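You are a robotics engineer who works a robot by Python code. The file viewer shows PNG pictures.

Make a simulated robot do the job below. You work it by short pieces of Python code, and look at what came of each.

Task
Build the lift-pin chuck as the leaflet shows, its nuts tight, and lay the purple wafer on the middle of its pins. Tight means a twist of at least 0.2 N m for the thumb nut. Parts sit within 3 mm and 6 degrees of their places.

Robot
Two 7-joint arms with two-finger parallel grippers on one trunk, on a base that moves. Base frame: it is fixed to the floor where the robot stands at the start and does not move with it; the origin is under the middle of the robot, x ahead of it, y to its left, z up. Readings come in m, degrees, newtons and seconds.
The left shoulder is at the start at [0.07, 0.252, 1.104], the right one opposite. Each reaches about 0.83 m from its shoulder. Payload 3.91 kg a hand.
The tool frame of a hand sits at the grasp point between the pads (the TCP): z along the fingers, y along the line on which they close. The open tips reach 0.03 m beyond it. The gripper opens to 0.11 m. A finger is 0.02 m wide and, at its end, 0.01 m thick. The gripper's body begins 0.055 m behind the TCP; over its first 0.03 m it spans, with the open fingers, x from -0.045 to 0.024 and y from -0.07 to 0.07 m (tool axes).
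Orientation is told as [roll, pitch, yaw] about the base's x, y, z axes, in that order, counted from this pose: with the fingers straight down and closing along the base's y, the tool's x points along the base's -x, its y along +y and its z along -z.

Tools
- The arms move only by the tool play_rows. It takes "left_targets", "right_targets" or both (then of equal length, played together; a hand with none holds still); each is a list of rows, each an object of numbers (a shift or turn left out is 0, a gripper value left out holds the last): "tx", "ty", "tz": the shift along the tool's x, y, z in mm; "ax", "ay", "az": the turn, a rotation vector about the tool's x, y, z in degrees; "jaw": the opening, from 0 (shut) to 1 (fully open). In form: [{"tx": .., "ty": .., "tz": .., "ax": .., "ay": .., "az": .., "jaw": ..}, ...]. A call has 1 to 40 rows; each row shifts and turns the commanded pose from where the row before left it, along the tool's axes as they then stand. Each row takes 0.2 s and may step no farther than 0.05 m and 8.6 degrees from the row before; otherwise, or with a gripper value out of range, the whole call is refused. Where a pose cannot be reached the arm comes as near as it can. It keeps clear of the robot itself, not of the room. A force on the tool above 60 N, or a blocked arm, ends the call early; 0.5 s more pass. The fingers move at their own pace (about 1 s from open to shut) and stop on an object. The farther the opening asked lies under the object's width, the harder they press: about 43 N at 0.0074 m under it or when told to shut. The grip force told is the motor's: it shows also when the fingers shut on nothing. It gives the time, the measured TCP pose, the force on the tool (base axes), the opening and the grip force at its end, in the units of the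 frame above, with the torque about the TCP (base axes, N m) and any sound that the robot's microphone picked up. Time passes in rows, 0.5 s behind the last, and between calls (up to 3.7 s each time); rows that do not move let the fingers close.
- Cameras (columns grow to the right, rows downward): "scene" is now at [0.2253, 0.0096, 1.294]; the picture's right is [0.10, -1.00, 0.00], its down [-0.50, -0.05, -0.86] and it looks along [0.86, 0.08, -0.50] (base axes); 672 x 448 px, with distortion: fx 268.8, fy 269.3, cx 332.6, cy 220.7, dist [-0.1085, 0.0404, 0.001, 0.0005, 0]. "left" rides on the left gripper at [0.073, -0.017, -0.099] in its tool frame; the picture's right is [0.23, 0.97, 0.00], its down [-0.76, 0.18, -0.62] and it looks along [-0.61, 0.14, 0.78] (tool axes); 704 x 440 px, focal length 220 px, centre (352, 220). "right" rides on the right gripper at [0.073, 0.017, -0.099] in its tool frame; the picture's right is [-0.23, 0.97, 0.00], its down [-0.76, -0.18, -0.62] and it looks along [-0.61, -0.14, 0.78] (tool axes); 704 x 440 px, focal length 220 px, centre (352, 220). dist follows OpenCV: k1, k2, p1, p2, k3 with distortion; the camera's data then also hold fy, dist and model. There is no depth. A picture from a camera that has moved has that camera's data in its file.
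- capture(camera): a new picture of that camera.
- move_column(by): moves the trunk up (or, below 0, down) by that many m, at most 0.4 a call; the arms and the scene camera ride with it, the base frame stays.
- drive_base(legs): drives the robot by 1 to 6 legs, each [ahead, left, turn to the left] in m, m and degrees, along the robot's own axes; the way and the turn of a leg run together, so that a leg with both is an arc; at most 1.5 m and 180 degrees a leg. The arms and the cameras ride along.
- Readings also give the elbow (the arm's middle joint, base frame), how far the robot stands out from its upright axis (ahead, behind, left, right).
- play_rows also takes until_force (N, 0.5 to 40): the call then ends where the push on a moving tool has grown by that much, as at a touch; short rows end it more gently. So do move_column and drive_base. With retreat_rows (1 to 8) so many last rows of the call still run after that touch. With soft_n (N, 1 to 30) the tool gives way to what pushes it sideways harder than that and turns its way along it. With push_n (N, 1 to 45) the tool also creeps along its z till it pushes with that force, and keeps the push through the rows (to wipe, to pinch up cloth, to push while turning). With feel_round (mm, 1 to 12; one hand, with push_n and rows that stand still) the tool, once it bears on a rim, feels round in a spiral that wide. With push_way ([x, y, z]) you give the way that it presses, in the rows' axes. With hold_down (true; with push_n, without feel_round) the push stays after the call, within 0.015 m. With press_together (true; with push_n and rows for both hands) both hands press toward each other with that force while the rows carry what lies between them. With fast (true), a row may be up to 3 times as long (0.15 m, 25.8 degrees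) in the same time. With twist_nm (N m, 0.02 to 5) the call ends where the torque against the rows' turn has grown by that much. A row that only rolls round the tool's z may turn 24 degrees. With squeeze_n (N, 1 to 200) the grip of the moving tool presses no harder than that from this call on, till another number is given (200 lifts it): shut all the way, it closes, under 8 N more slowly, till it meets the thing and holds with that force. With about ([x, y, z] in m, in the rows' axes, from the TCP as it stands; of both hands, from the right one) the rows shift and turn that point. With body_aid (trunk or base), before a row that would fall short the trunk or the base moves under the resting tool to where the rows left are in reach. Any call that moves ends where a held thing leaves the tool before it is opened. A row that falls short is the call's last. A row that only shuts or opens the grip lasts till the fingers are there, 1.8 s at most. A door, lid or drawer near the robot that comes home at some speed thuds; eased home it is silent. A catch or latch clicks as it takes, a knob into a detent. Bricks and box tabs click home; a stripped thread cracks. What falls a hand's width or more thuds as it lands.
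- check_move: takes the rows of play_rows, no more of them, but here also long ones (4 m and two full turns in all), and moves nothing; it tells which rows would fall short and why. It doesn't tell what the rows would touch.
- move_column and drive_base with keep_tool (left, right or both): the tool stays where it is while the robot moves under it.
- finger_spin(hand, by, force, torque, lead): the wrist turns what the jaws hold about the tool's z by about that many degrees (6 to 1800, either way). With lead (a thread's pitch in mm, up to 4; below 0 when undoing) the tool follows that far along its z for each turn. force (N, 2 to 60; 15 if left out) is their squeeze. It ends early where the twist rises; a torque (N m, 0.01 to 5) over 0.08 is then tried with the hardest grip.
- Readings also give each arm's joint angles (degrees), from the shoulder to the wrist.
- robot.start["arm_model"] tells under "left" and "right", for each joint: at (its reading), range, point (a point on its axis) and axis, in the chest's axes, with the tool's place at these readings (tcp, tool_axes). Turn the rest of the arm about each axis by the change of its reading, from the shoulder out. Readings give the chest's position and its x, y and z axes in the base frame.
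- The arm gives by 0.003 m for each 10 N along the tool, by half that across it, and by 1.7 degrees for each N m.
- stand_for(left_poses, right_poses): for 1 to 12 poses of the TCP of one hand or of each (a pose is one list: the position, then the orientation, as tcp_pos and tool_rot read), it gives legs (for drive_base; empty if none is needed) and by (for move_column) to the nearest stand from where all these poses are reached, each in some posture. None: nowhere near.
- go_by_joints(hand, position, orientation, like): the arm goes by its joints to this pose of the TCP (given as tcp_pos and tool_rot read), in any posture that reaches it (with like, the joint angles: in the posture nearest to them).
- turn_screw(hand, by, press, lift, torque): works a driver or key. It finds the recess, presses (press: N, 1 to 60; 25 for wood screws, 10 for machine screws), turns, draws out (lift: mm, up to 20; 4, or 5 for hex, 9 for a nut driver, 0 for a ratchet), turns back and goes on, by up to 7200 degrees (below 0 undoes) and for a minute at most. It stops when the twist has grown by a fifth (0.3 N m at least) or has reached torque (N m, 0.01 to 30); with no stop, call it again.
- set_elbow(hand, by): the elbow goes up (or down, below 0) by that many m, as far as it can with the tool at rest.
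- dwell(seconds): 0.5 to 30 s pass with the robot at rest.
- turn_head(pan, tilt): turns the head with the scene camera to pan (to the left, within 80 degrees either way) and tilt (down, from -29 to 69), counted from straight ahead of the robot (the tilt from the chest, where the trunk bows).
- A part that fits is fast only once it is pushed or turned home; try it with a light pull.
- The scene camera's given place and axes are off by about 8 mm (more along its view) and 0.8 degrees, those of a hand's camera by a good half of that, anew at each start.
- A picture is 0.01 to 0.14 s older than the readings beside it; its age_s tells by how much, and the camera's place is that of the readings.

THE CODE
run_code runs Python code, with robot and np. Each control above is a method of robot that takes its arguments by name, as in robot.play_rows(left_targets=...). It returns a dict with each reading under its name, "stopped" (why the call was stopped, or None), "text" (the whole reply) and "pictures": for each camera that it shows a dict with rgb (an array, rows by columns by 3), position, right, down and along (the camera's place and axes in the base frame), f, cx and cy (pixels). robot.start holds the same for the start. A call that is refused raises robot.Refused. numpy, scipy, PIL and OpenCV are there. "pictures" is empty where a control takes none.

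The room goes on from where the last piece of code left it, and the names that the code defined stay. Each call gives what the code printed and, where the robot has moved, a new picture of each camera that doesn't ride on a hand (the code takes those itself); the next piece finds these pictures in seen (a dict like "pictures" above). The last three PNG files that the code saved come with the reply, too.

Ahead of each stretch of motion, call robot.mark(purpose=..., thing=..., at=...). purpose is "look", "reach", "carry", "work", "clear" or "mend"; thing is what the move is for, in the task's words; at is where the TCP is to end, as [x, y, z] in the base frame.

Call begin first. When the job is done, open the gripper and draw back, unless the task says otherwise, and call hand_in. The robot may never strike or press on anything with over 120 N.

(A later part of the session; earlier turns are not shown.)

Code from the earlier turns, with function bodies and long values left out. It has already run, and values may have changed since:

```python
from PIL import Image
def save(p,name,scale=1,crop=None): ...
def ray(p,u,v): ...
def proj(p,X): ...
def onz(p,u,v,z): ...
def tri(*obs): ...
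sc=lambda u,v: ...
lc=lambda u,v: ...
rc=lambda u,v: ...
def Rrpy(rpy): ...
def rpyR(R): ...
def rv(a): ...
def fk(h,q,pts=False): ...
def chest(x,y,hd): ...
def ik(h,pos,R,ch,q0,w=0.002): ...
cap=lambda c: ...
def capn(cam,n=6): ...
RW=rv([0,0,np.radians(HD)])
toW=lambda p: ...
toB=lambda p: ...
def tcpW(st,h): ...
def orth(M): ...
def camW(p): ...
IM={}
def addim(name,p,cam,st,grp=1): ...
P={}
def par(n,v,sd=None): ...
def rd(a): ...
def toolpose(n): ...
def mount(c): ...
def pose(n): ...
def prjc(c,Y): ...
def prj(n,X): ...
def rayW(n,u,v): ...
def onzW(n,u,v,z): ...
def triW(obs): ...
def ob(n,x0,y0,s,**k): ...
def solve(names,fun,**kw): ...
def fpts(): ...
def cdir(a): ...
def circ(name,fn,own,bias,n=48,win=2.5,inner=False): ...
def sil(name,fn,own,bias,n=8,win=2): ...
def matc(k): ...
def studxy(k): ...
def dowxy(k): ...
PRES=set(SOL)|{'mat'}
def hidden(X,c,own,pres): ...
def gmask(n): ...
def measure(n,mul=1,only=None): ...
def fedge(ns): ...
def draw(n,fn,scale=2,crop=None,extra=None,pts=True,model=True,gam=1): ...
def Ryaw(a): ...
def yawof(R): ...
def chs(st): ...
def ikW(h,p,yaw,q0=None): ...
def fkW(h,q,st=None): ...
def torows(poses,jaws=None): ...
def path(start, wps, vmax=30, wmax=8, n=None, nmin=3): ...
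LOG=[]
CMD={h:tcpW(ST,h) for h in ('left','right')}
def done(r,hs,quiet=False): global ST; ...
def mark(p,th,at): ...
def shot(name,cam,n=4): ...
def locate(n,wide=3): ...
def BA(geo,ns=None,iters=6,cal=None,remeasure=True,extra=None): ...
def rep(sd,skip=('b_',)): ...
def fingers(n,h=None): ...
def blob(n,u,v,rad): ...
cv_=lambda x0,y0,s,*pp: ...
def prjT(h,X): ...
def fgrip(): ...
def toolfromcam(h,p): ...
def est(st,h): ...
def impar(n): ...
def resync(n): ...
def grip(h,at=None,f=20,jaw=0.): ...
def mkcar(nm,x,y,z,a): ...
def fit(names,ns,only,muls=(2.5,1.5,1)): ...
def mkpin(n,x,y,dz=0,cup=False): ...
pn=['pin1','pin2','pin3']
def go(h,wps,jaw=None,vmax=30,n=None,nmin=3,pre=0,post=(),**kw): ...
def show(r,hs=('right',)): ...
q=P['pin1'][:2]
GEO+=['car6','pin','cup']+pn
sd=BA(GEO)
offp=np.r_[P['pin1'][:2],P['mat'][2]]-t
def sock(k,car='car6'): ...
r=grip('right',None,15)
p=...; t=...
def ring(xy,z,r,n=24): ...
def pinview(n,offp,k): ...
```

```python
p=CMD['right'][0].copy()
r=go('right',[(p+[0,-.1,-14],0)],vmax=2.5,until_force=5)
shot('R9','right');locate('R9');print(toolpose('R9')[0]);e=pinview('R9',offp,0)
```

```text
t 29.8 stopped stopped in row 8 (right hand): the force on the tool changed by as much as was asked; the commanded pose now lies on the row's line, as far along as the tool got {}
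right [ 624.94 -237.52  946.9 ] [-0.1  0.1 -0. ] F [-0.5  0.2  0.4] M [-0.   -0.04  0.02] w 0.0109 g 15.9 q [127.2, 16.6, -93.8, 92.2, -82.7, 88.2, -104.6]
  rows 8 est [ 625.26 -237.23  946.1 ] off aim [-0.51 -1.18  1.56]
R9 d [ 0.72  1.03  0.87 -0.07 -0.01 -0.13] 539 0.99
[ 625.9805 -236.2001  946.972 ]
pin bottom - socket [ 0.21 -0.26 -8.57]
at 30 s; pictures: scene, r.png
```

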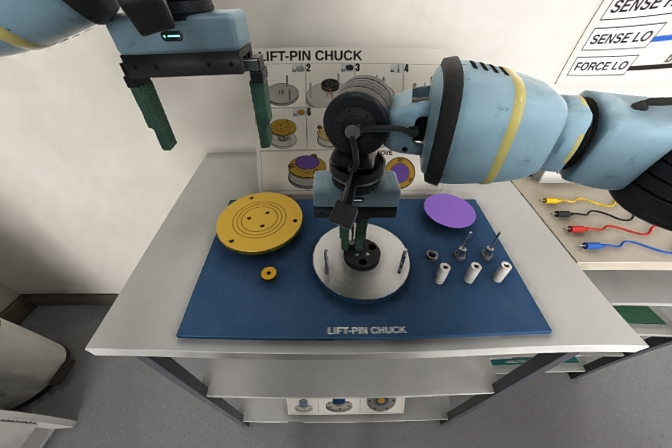

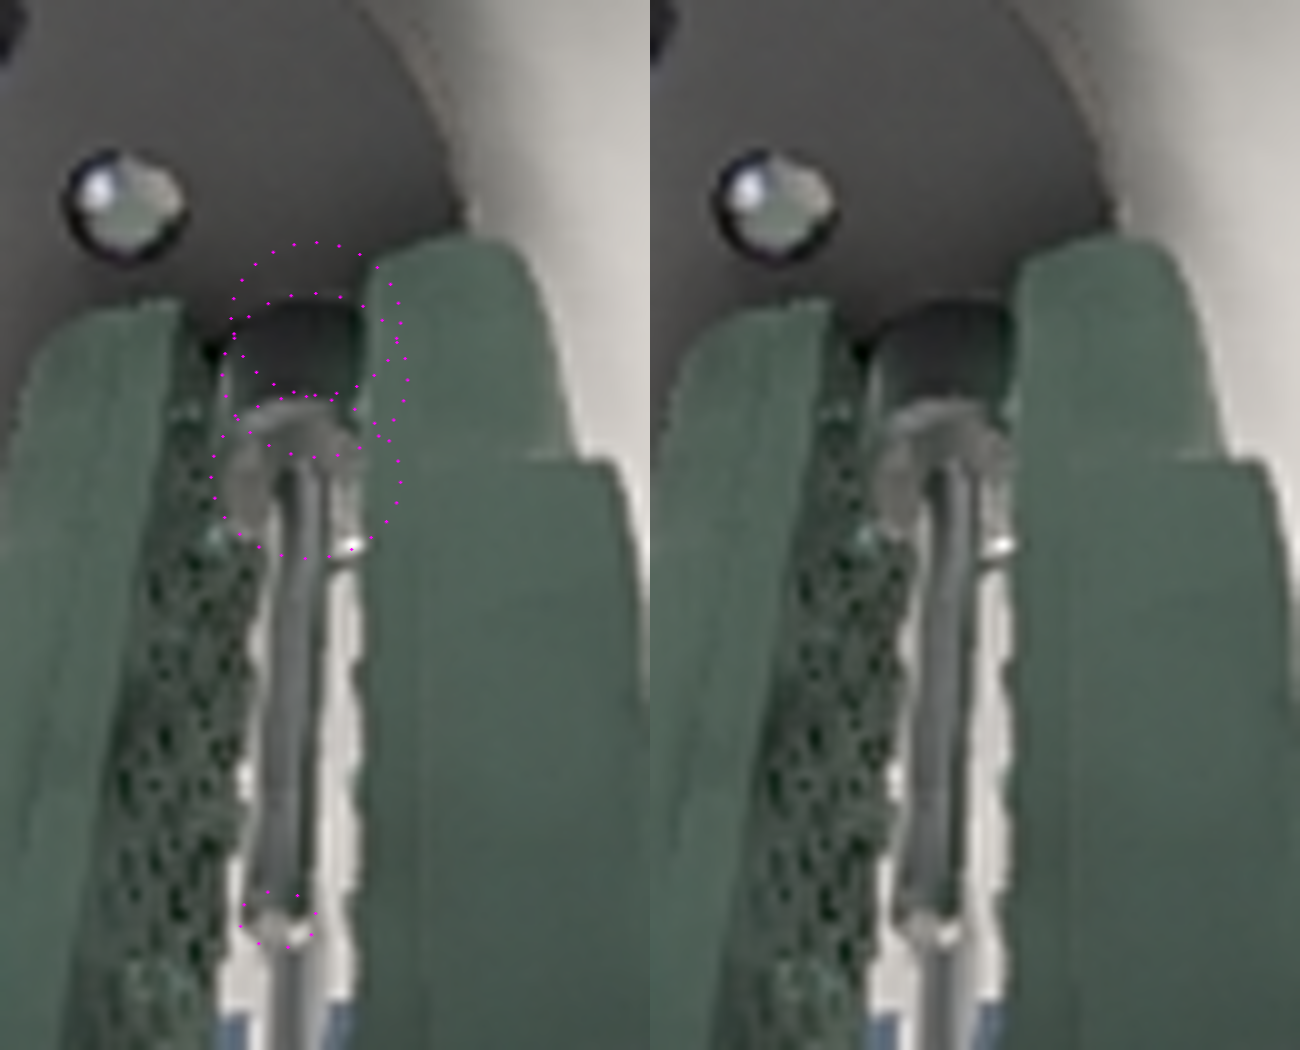

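```python
def zsync(n): h=IM[n]['cam'];CMD[h]=(np.r_[CMD[h][0][:2],toolpose(n)[0][2]],CMD[h][1])
END=[[0,0,-1.8],[0,0,-.7]]
zsync('R9');p=CMD['right'][0].copy();mkpin('pinA',*sock(0),19);PRES.add('pinA')
q=P['pin2'][:2]
mark('clear','lift pin',p+[0,0,55]);done(robot.play_rows(right_targets=[{'jaw':24/110}]),('right',))
mark('reach','lift pin',[*q,928.3])
go('right',[(np.r_[p[:2],1002],0),([626,-275,1014],0),([*(q+[0,20]),998],0),([*q,978],0),([*q,930.8],0)],vmax=28,post=END)
shot('R10','right');shot('S10','scene');locate('R10');locate('S10');print(toolpose('R10')[0],CMD['right'][0]);fit(['pinA'],['R10','S10'],{'pinA'},(1.5,1));draw('R10','r.png',2,gam=.7)
```

```text
t 30.4 stopped None {'left_mean force': [0.13, 0.55, 0.29], 'right_mean force': [0.07, -0.17, 0.4]}
right [ 624.94 -237.52  946.9 ] [-0.1  0.1 -0. ] F [ 0.8  0.1 -0.2] M [0.02 0.02 0.  ] w 0.0238 g 0.1 q [127.2, 16.6, -93.8, 92.3, -82.8, 88.2, -104.5]
t 34.1 stopped None {}
right [ 625.83 -427.73  926.6 ] [-0.1  0.1 -0. ] F [-0.6  1.   0.5] M [-0.04  0.    0.  ] w 0.0238 g 0.0 q [124.7, 45.8, -94.2, 105.9, -86.7, 88.6, -120.0]
  rows 17 est [ 626.7  -426.47  927.04] off aim [ 0.36  1.59 -1.26]
R10 d [ 0.05 -0.91  0.22  0.02  0.01 -0.13] 342 0.92
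S10 d [-0.39  0.15 -0.09 -0.03 -0.06 -0.01] 671 0.7
[ 626.7504 -427.386   927.258 ] [ 626.3353 -428.0665  928.3   ]
{'pinA': array([ 621.82, -235.91,   24.04])} 41 1.05
at 34 s; pictures: scene, r.png
```

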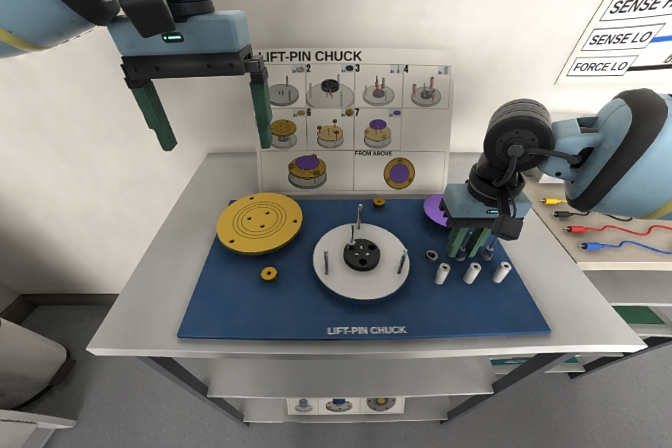

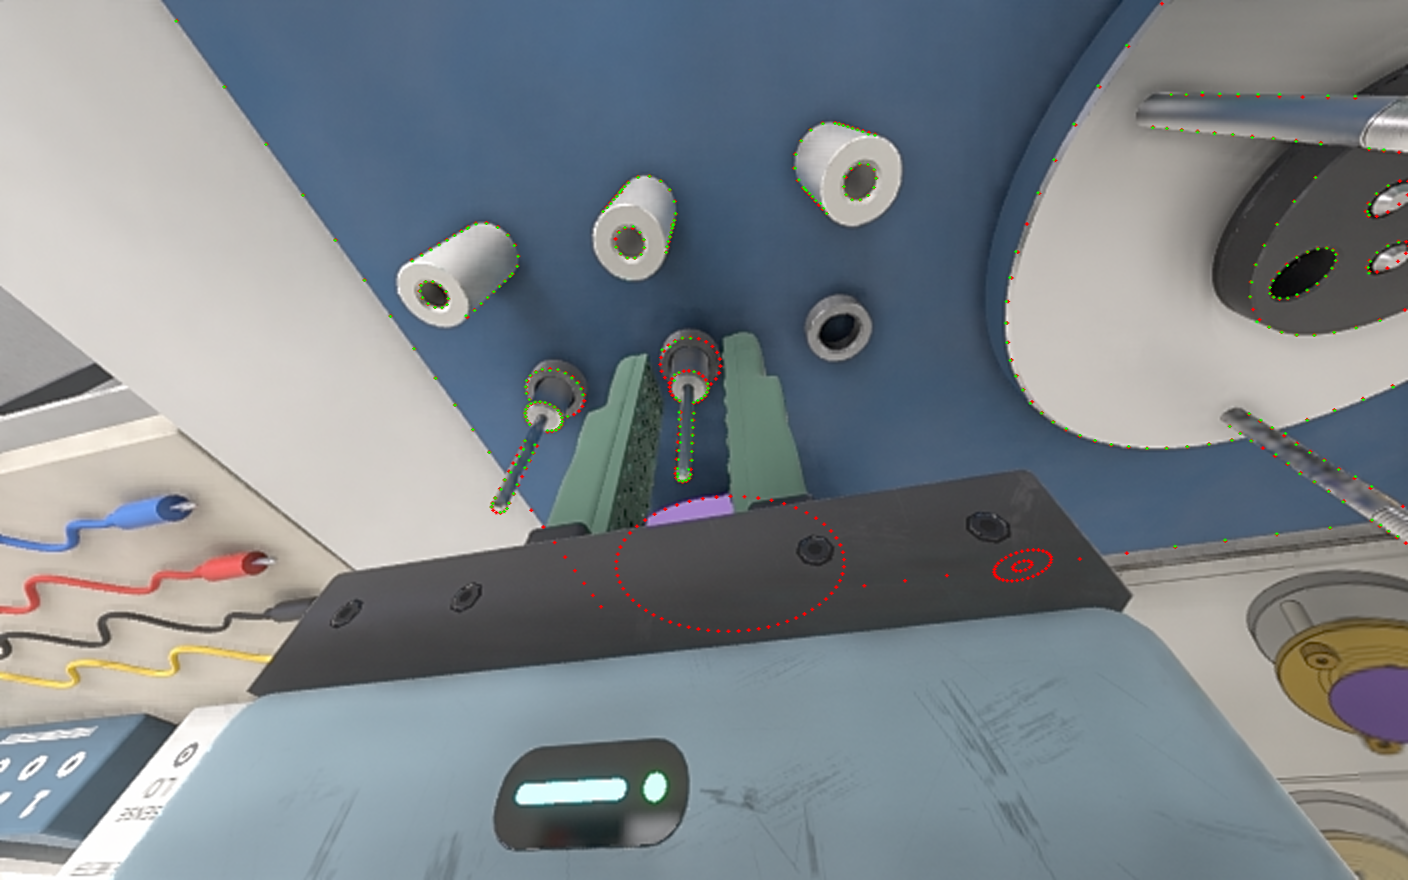

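```python
P['pinA']=np.r_[sock(0),19.]
t,R=toolpose('R10');offp=np.r_[P['pin2'][:2],P['mat'][2]]-t;print(offp);zsync('R10')
r=grip('right',None,15)
if abs(r['right_gripper_width']-.0115)<.003:
    PRES.discard('pin2');p=CMD['right'][0].copy();s=sock(2)-[offp[0],0];zh=P['car6'][2]-offp[2]+2.5
    mark('carry','lift pin',[*s,zh-11])
    go('right',[(p+[0,0,14],0),([626,-398,972],0),([*(s+[0,-22]),977],0),([*s,zh+2.5],0)],vmax=24,post=END)
    shot('R11','right');locate('R11');print(toolpose('R11')[0],CMD['right'][0]);e=pinview('R11',offp,2)
```

```text
[ -0.415   -0.6805 -40.6391]
t 35.7 stopped None {'left_mean force': [0.07, -0.22, -0.06], 'right_mean force': [-0.04, 0.06, 0.18]}
right [ 625.8  -427.82  926.5 ] [-0.1  0.1 -0. ] F [-0.4 -0.5 -0.2] M [ 0.02 -0.01 -0.03] w 0.0109 g 13.0 q [124.7, 45.9, -94.2, 105.9, -86.7, 88.6, -120.0]
t 38.7 stopped None {}
right [ 624.82 -271.11  957.4 ] [-0.1  0.1 -0. ] F [-0.4 -0.7  0.1] M [-0.02 -0.   -0.01] w 0.0109 g 13.6 q [127.6, 22.0, -92.4, 96.0, -82.6, 89.9, -106.0]
  rows 13 est [ 624.74 -270.69  957.66] off aim [-1.14 -0.11  0.39]
R11 d [ 0.8   1.32 -0.24 -0.08 -0.03 -0.12] 542 0.9
[ 625.5466 -269.3733  957.4198] [ 625.8806 -270.5855  957.2718]
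pin bottom - socket [-0.33  1.21  2.65]
at 39 s; pictures: scene, r.png
```

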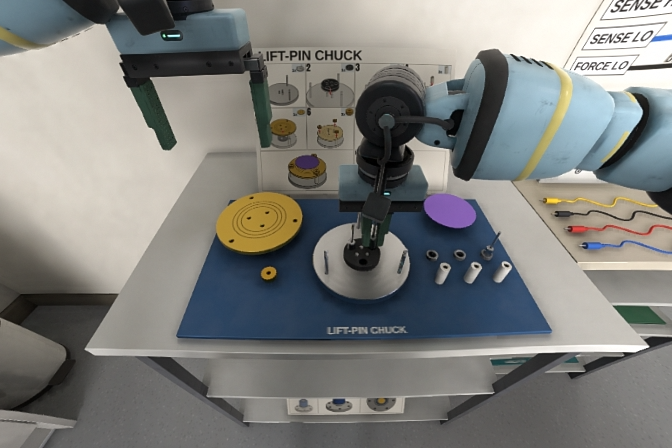

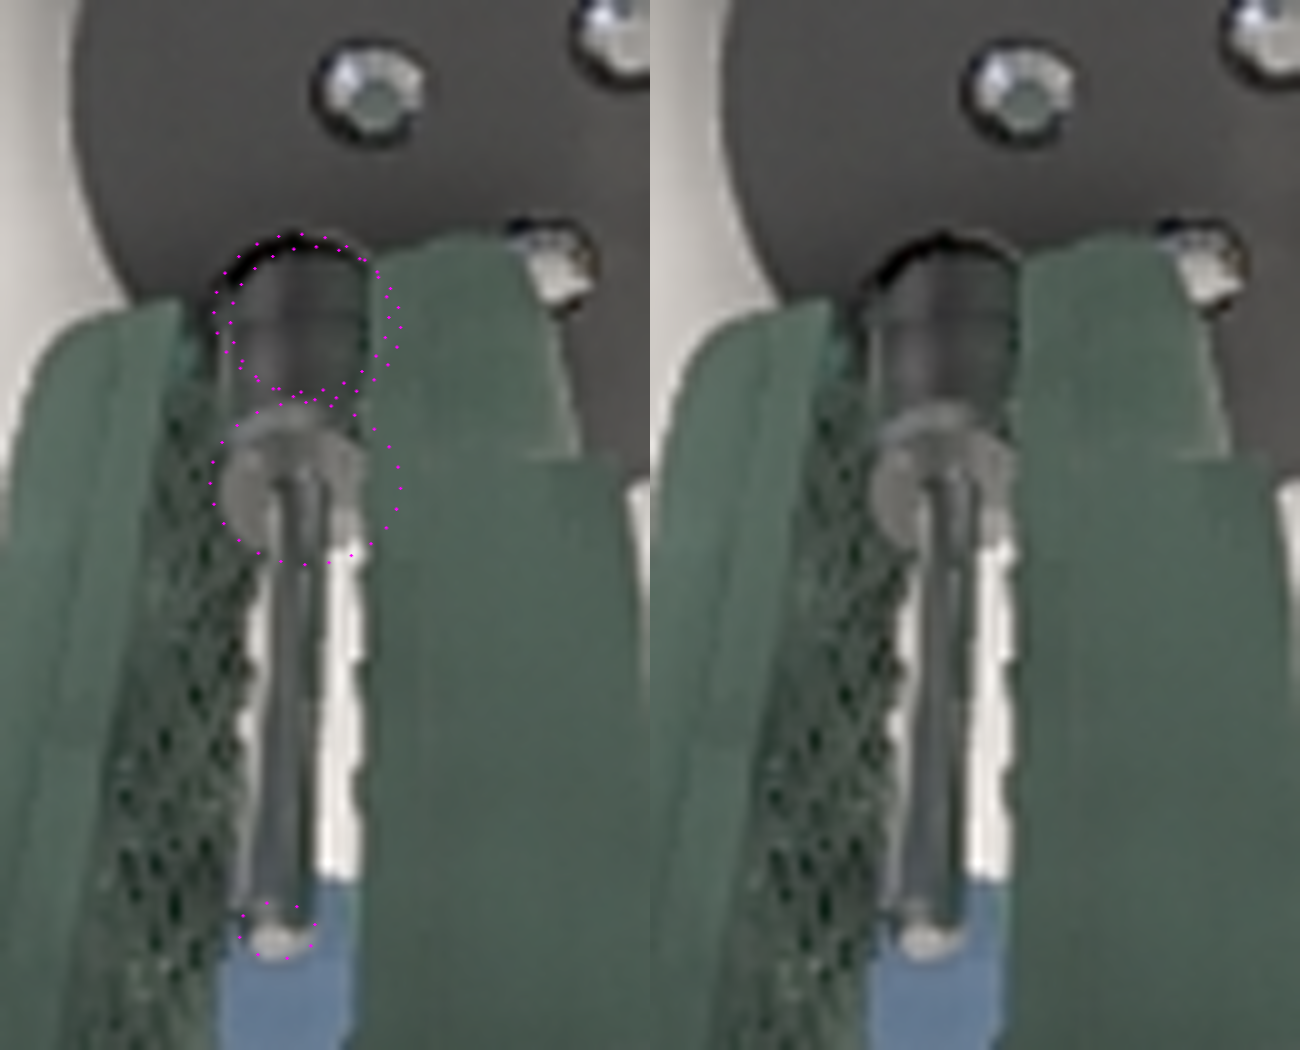

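```python
def insert(h,e,depth,yaw=0,force=5,vmax=2.5,first=.8,**kw):
    # e: measured xy error of the part; shift it out in the first row, then straight down
    p=CMD[h][0].copy();R=CMD[h][1];p1=p+[-e[0],-e[1],-first];n=int(np.ceil((depth-first)/vmax))
    zs=np.r_[0,.6,np.linspace(.6,depth-first,n+1)[1:]]
    ps=[(p,R)]+[(p1-[0,0,z],R) for z in zs]
    r=robot.play_rows(**{h+'_targets':torows(ps)},until_force=force,**kw);done(r,(h,));z=est(r,h)[0]
    CMD[h]=(np.r_[p1[:2],z[2] if r['stopped'] else ps[-1][0][2]],R);print('est',z.round(2),'went',(z[2]-p[2]).round(2));return r
def xysync(n): h=IM[n]['cam'];CMD[h]=(toolpose(n)[0].copy(),CMD[h][1])
xysync('R11');insert('right',e*.9,13.5)
shot('R12','right');locate('R12');print(toolpose('R12')[0]);e=pinview('R12',offp,2)
```

```text
t 40.9 stopped stopped in row 8 (right hand): the force on the tool changed by as much as was asked; the commanded pose now lies on the row's line, as far along as the tool got {}
right [ 625.48 -270.98  946.3 ] [0.  0.1 0. ] F [0.1 0.6 0.3] M [ 0.03 -0.02  0.01] w 0.0109 g 13.5 q [126.5, 22.3, -92.9, 96.4, -83.7, 89.1, -106.0]
est [ 625.01 -271.61  946.42] went -11.0
R12 d [ 0.69  0.77  0.08 -0.04  0.   -0.16] 513 0.92
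[ 625.7042 -270.8393  946.5058]
pin bottom - socket [-0.18 -0.25 -8.27]
at 41 s; pictures: scene, r.png
```

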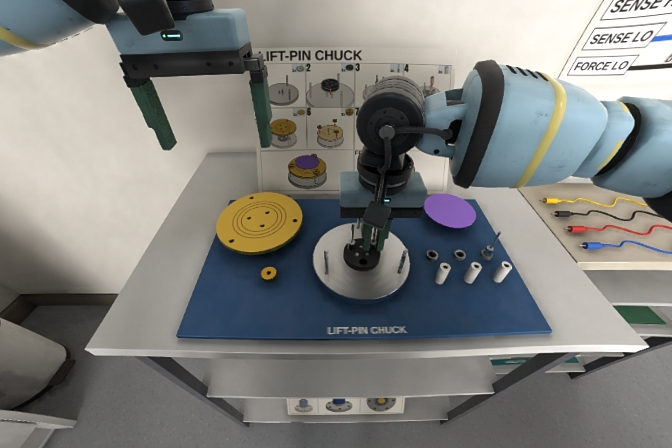

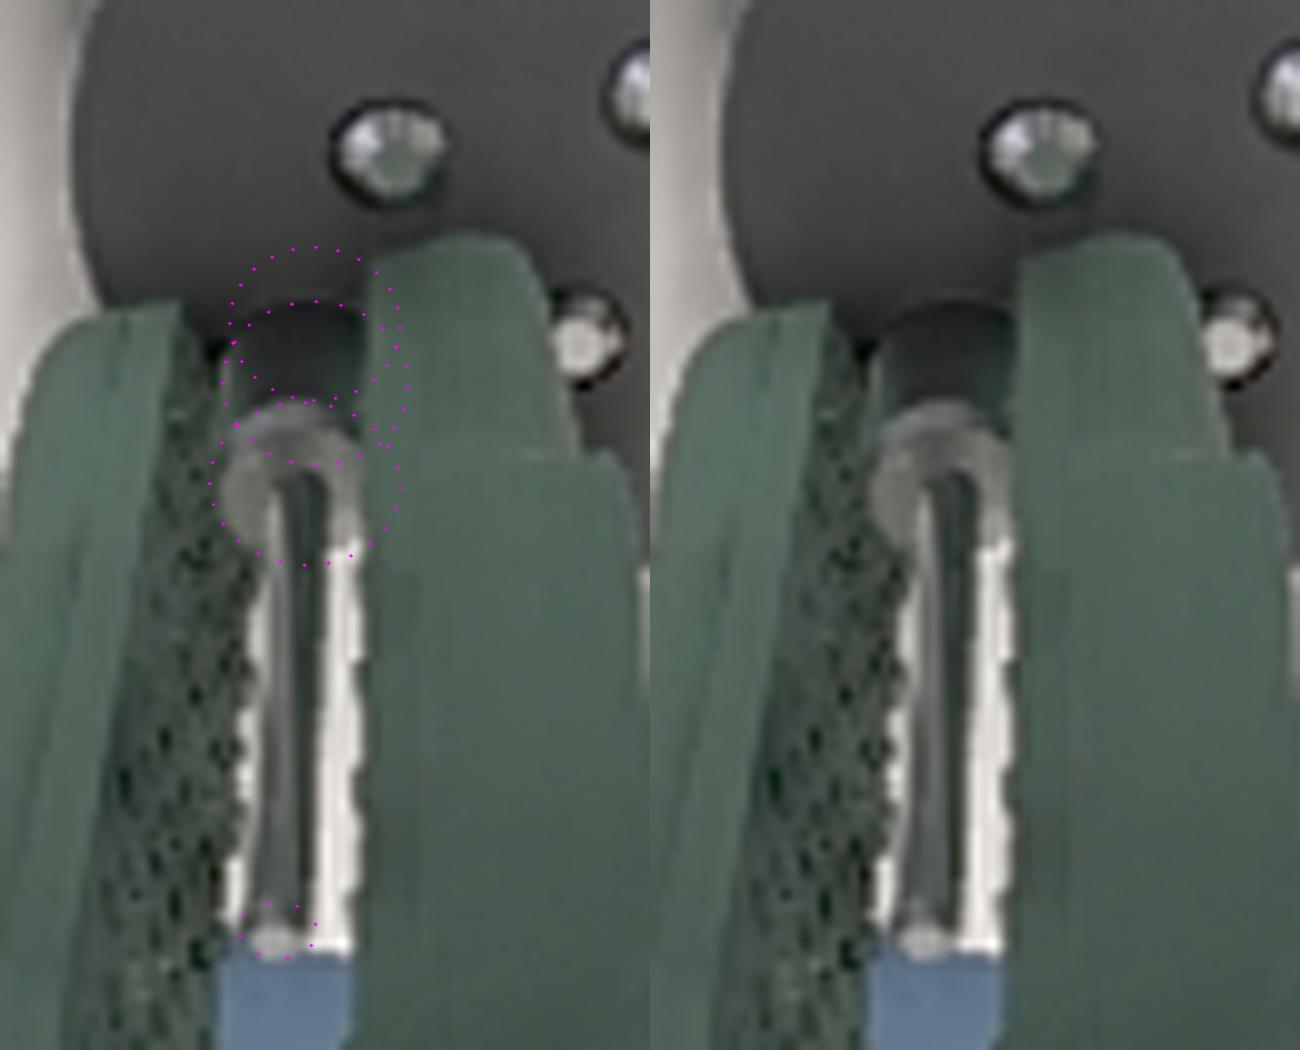

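```python
xysync('R12');p=CMD['right'][0].copy();mkpin('pinB',*sock(2),19.3);PRES.add('pinB')
q=P['pin3'][:2]
mark('clear','lift pin',p+[0,0,55]);done(robot.play_rows(right_targets=[{'jaw':22/110}]),('right',))
mark('reach','lift pin',[*q,929])
go('right',[(np.r_[p[:2],1002],0),([626,-310,1014],0),([*(q+[0,20]),998],0),([*q,978],0),([*q,931.5],0)],vmax=28,post=END)
shot('R13','right');locate('R13');t,R=toolpose('R13');offp=np.r_[P['pin3'][:2],P['mat'][2]]-t;print(offp);zsync('R13');draw('R13','r0.png',2,gam=.7)
assert np.abs(offp[:2]).max()<1.5 and 39.8<-offp[2]<44
r=grip('right',None,15)
if abs(r['right_gripper_width']-.0115)<.003:
    PRES.discard('pin3');p=CMD['right'][0].copy();s=sock(1)-[offp[0],0];zh=P['car6'][2]-offp[2]+2.5
    mark('carry','lift pin',[*s,zh-11])
    go('right',[(p+[0,0,14],0),([624,-445,980],0),([606,-330,1012],0),([*(s+[0,-22]),1003],0),([*s,zh+2.5],0)],vmax=26,post=END)
    shot('R14','right');locate('R14');print(toolpose('R14')[0],CMD['right'][0]);e=pinview('R14',offp,1)
```

```text
t 41.5 stopped None {'left_mean force': [-0.02, -0.12, 0.23], 'right_mean force': [0.78, -5.65, 1.3]}
right [ 625.73 -275.53  946.9 ] [-0.5  0.1 -0.3] F [-0.4 -8.1  0.9] M [-0.23  0.01  0.03] w 0.0209 g 0.1 q [126.6, 22.6, -93.0, 96.5, -83.7, 89.5, -106.1]
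t 45.4 stopped None {}
right [ 626.25 -479.99  928.4 ] [ 0.   0.  -0.3] F [-0.5  0.7 -0.5] M [ 0.   -0.02  0.03] w 0.0219 g 0.1 q [123.6, 53.0, -92.2, 106.1, -87.4, 90.3, -126.8]
  rows 18 est [ 626.6  -479.26  928.13] off aim [ 0.12 -1.16 -0.87]
R13 d [ 0.05 -0.91  0.78  0.14  0.07  0.1 ] 206 1.0
[ -0.1698   2.0651 -42.2868]
Traceback (most recent call last):
  File "code28", line 8, in <module>
    assert np.abs(offp[:2]).max()<1.5 and 39.8<-offp[2]<44
           ^^^^^^^^^^^^^^^^^^^^^^^^^^^^^^^^^^^^^^^^^^^^^^^
AssertionError
at 45 s; pictures: scene, r0.png
```

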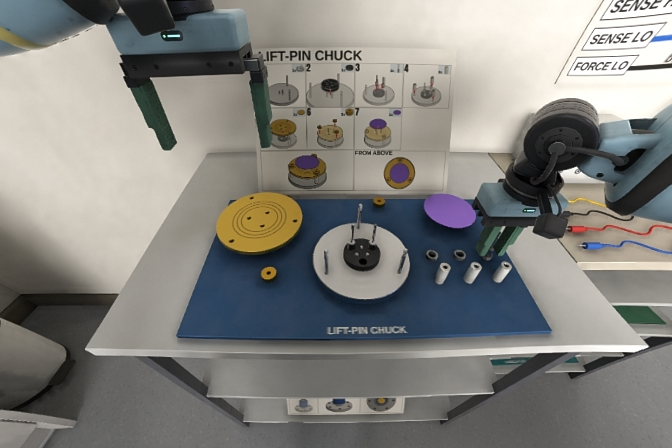

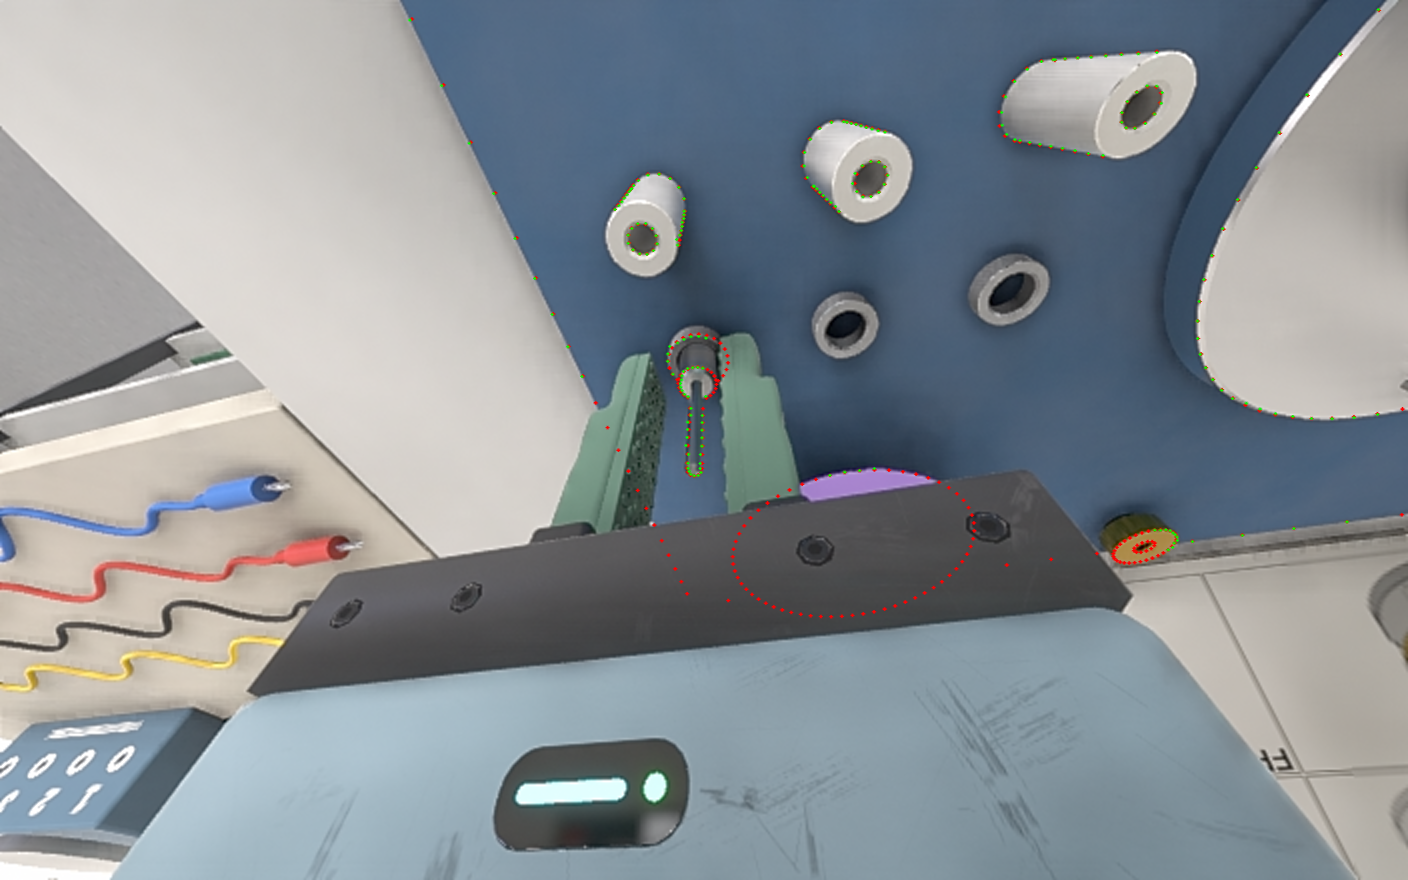

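```python
shot('S13','scene',8);shot('L13','left',8)
for n in ('S13','L13'):
    IM[n]['skip']={'base','stud0','stud1','stud2','car6','pinA','pinB'};locate(n);IM[n]['skip']=set()
sv={k:P[k].copy() for k in ('base','stud','car6')};print(sv)
fit(['base','stud','car6','pinA','pinB'],['S13','L13'],{'base','stud0','stud1','stud2','car6','pinA','pinB'},(1.5,1))
P.update(sv);print(sock(0),sock(2))
Image.fromarray(np.hstack([draw('L13',None,8,(130,30,230,120),gam=.7),draw('S13',None,12,(335,215,390,275),gam=.7)])).save('f.png')
```

```text
S13 d [ 0.23 -0.48  0.22  0.02  0.01  0.03] 419 0.5
L13 d [-0.03 -0.4   1.09  0.02 -0.01  0.05] 330 0.57
{'base': array([ 615.7442, -252.9625,  902.0412,   79.9136]), 'stud': array([  0.1983,  66.1694, 958.0534,   2.8338,   3.0868,   2.4   ]), 'car6': array([ 615.4155, -253.2927,  914.1328,    0.1641])}
{'base': array([ 615.64, -252.95,  902.45,   79.82]), 'stud': array([  0.54,  66.25, 958.02,   2.46,   3.  ,   2.4 ]), 'car6': array([ 615.4 , -253.11,  914.55,    0.11]), 'pinA': array([ 626.01, -236.11,   19.7 ]), 'pinB': array([ 625.14, -270.4 ,   19.19])} 622 0.93
[ 625.3664 -235.9427] [ 625.4656 -270.5855]
at 45 s; pictures: f.png
```

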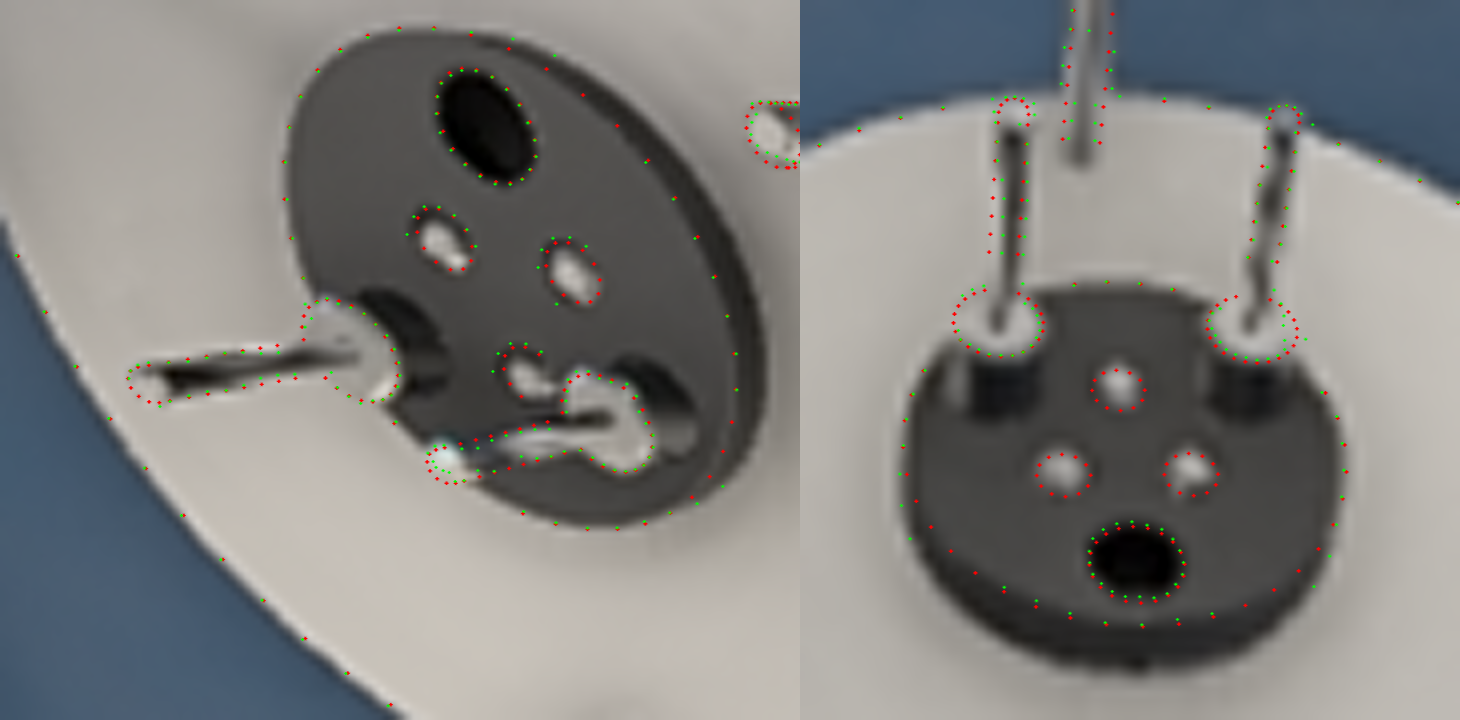

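```python
P['pinA']=np.r_[sock(0),19.2];P['pinB']=np.r_[sock(2),19.2]
t,R=toolpose('R13');CMD['right']=(t.copy(),Ryaw(-.25))
r=grip('right',[t[0],P['pin3'][1],t[2]],15)
if abs(r['right_gripper_width']-.0115)<.003:
    PRES.discard('pin3');p=CMD['right'][0].copy();s=sock(1)-[offp[0],0];zh=P['car6'][2]-offp[2]+2.5
    mark('carry','lift pin',[*s,zh-11])
    go('right',[(p+[0,0,14],0),([624,-445,980],0),([606,-330,1012],0),([*(s+[0,-22]),1003],0),([*s,zh+2.5],0)],vmax=26,post=END)
    shot('R14','right');locate('R14');print(toolpose('R14')[0],CMD['right'][0]);e=pinview('R14',offp,1)
```

```text
t 46.7 stopped None {}
right [ 626.44 -478.28  930.6 ] [ 0.   0.  -0.2] F [ 0.2 -0.7  0.5] M [ 0.02 -0.02  0.01] w 0.0107 g 17.9 q [123.7, 52.7, -92.1, 106.1, -87.3, 90.5, -126.5]
t 50.2 stopped None {}
right [ 593.47 -252.79  960.4 ] [-0.   0.1  0.4] F [-0.6 -0.1  0.2] M [-0.01 -0.01 -0.01] w 0.0107 g 18.0 q [128.6, 20.9, -92.0, 101.1, -81.6, 89.6, -100.3]
  rows 16 est [ 594.34 -252.4   960.72] off aim [-1.25  0.95  1.8 ]
R14 d [ 0.36 -0.16  0.17 -0.06 -0.04 -0.05] 373 0.86
[ 594.6948 -252.563   960.8942] [ 595.5842 -253.35    958.9196]
pin bottom - socket [-0.89  0.79  4.47]
at 50 s; pictures: scene, r.png
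```

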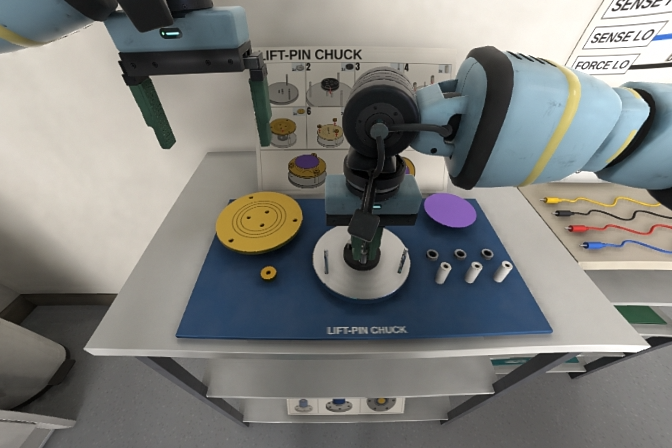

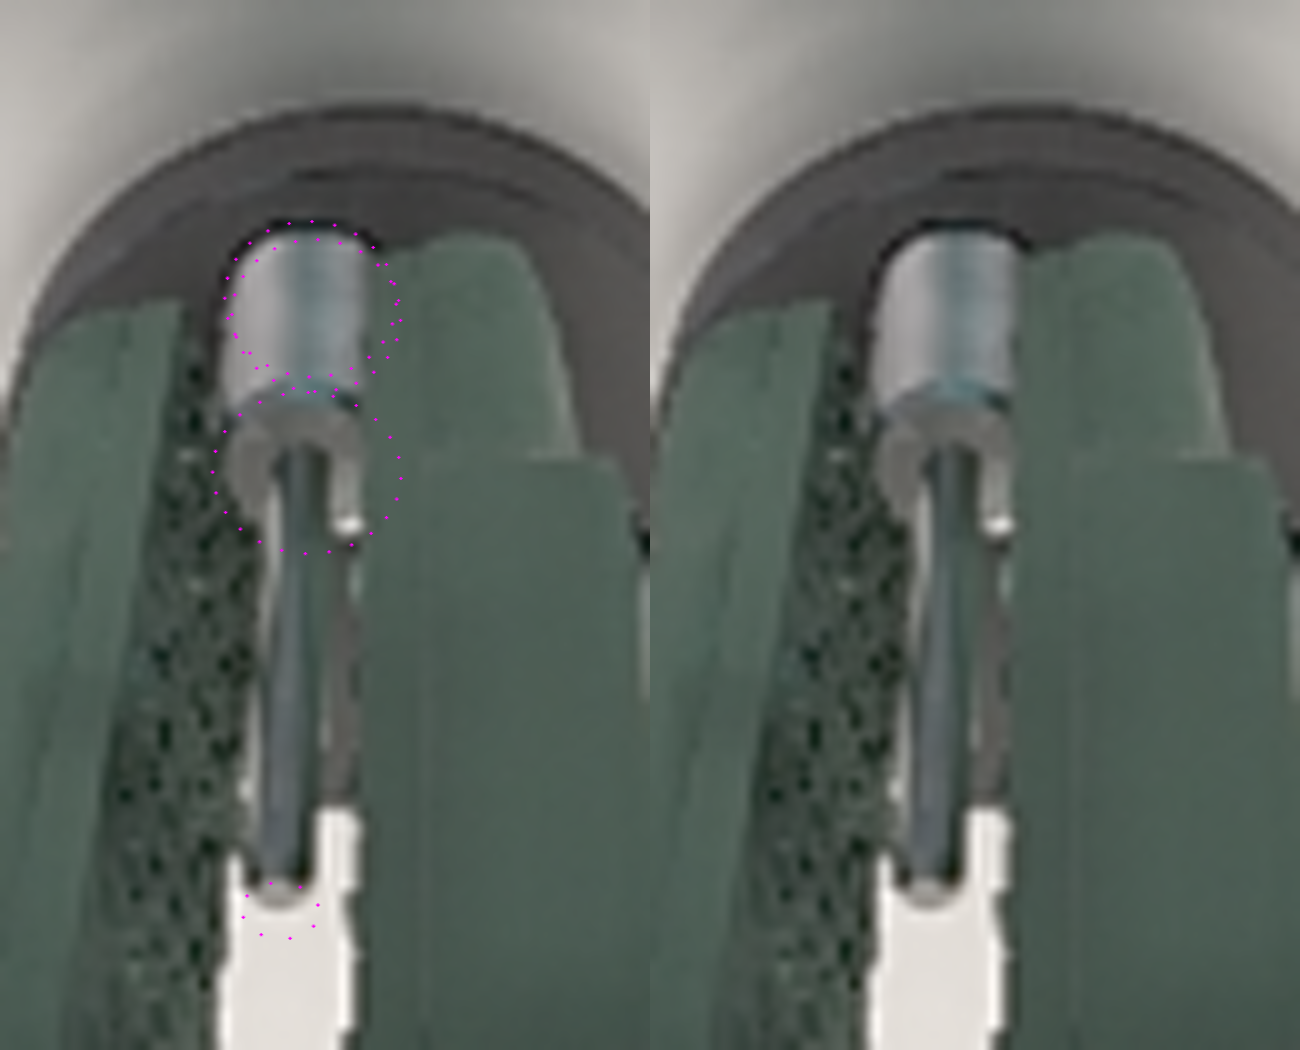

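```python
d=est(LOG[-2],'right')[0]-IM['R13']['ref'][0];print(d)
offp2=offp-[d[0],0,d[2]];e=pinview('R14',offp2,1)
import shutil;shutil.copy('r.png','r0.png')
xysync('R14');insert('right',e*.9,13.5)
shot('R15','right');locate('R15');print(toolpose('R15')[0]);e=pinview('R15',offp2,1)
```

```text
[0.1183 1.9147 1.686 ]
pin bottom - socket [-1.01  0.79  2.79]
t 52.6 stopped stopped in row 8 (right hand): the force on the tool changed by as much as was asked; the commanded pose now lies on the row's line, as far along as the tool got {}
right [ 595.96 -252.47  949.6 ] [-0.1  0.   0.4] F [ 0.8  0.6 -0.7] M [ 0.01 -0.01  0.04] w 0.0107 g 17.6 q [127.5, 20.8, -92.6, 101.2, -82.8, 88.8, -100.2]
est [ 595.6  -251.84  949.61] went -11.28
R15 d [-0.17 -0.45 -0.56 -0.05  0.   -0.08] 357 0.86
[ 595.4331 -252.2982  949.0553]
pin bottom - socket [-0.27  1.05 -9.05]
at 53 s; pictures: scene, r0.png, r.png
```

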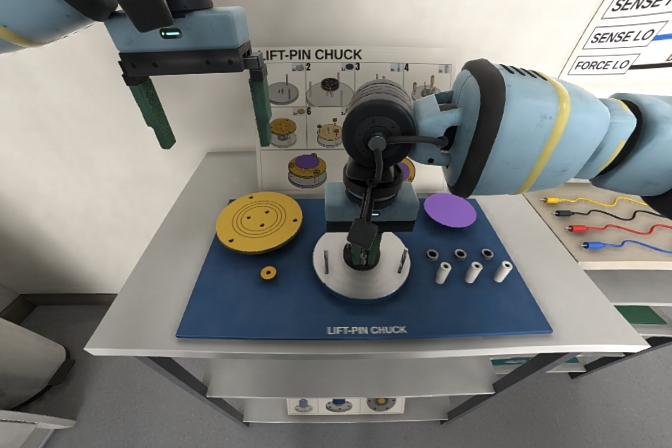

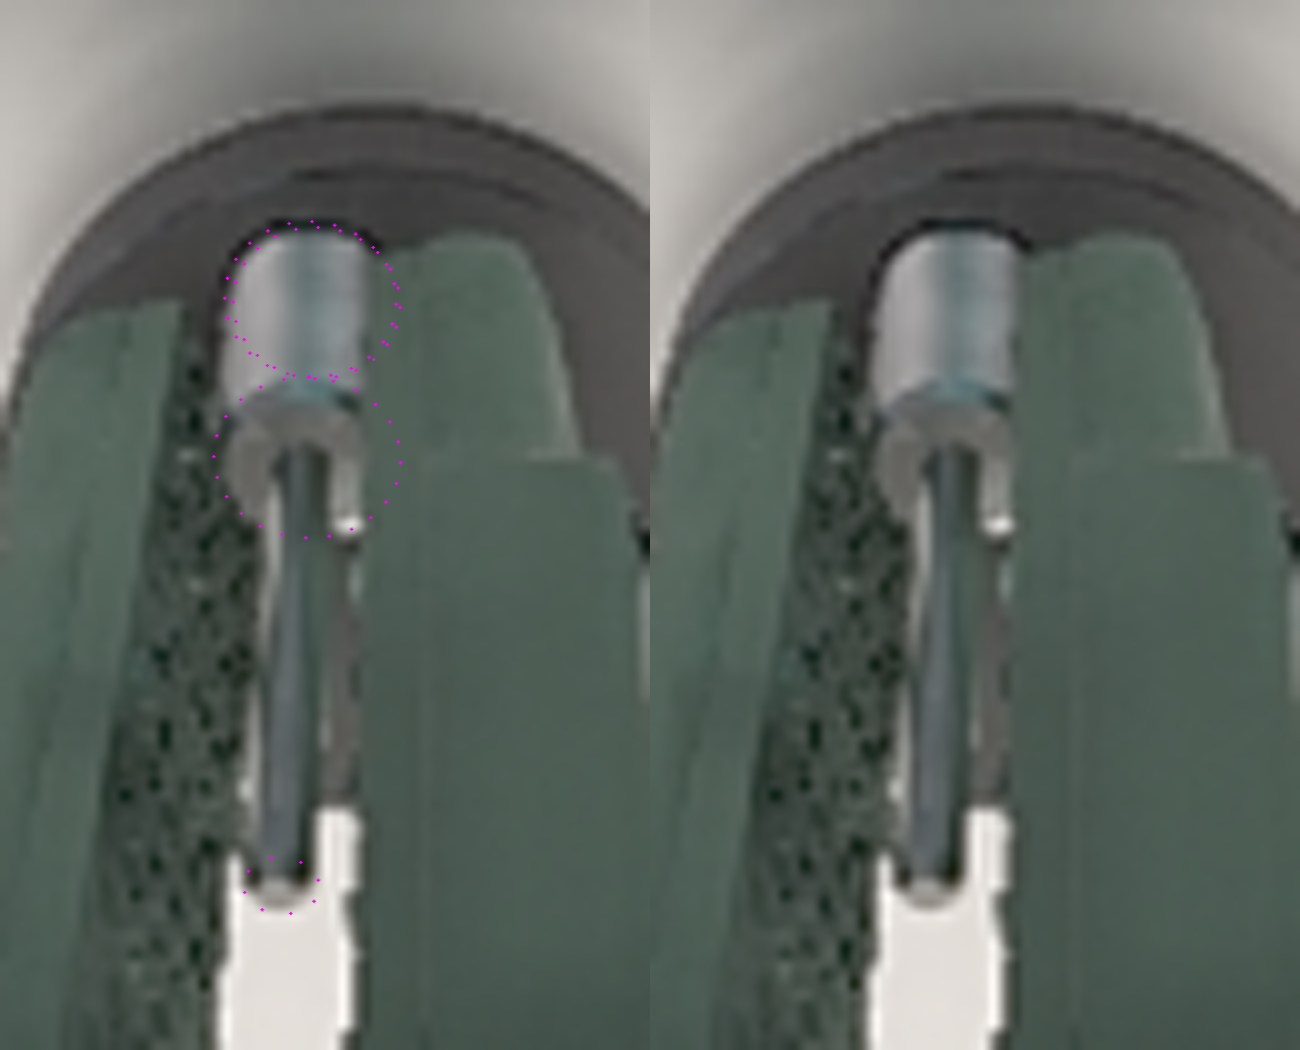

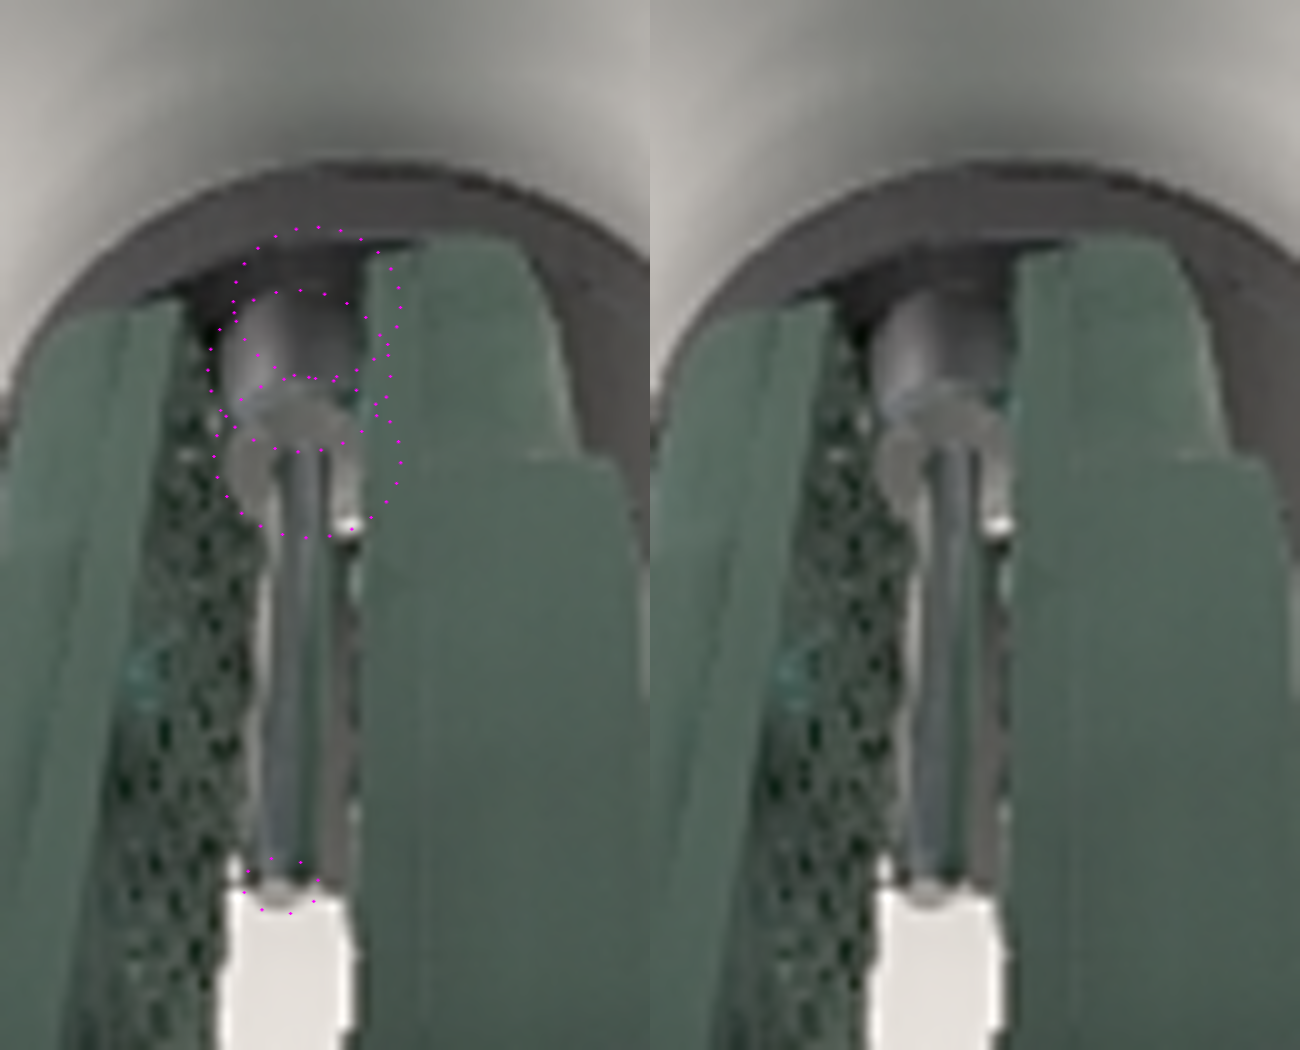

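```python
xysync('R15');CMD['right']=(CMD['right'][0],Ryaw(.3));p=CMD['right'][0].copy();mkpin('pinC',*sock(1),19.2);PRES.add('pinC')
q=P['sp1'][:2]
mark('clear','lift pin',p+[0,0,55]);done(robot.play_rows(right_targets=[{'jaw':22/110}]),('right',))
mark('reach','white spacer',[*q,933])
go('right',[(np.r_[p[:2],1002],0),([591,-290,1014],0),([*(q+[2,22]),1000],0),([*q,968],0),([*q,935.5],0)],vmax=28,post=END,jaw={4:30})
shot('R16','right');shot('S16','scene')
for n in ('R16','S16'): IM[n]['skip']={'car6','pinA','pinB','pinC'};locate(n)
t,R=toolpose('R16');offs=np.r_[P['sp1'][:2],P['mat'][2]]-t;print(offs);draw('R16','r.png',2,gam=.7)
```

```text
t 52.9 stopped None {'left_mean force': [-0.18, 0.03, 0.43], 'right_mean force': [0.38, -0.12, 0.25]}
right [ 595.86 -252.44  949.6 ] [-0.1  0.   0.4] F [-0.1 -0.2 -0.5] M [0.02 0.01 0.  ] w 0.0218 g 0.1 q [127.5, 20.8, -92.6, 101.2, -82.9, 88.8, -100.2]
t 55.6 stopped None {}
right [ 578.59 -379.02  933.6 ] [ 0.   0.2 -0.1] F [0.5 0.3 0.6] M [-0.01  0.03  0.05] w 0.0299 g 0.0 q [125.7, 42.7, -93.0, 115.5, -85.5, 89.2, -107.2]
  rows 13 est [ 578.28 -378.7   933.91] off aim [ 0.32 -0.37  0.91]
R16 d [-0.07 -0.66  0.52  0.01 -0.04 -0.1 ] 220 0.98
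S16 d [-0.26  0.2   0.05 -0.02 -0.05 -0.03] 441 0.65
[ -0.2441   1.0289 -47.8077]
at 56 s; pictures: scene, r.png
```

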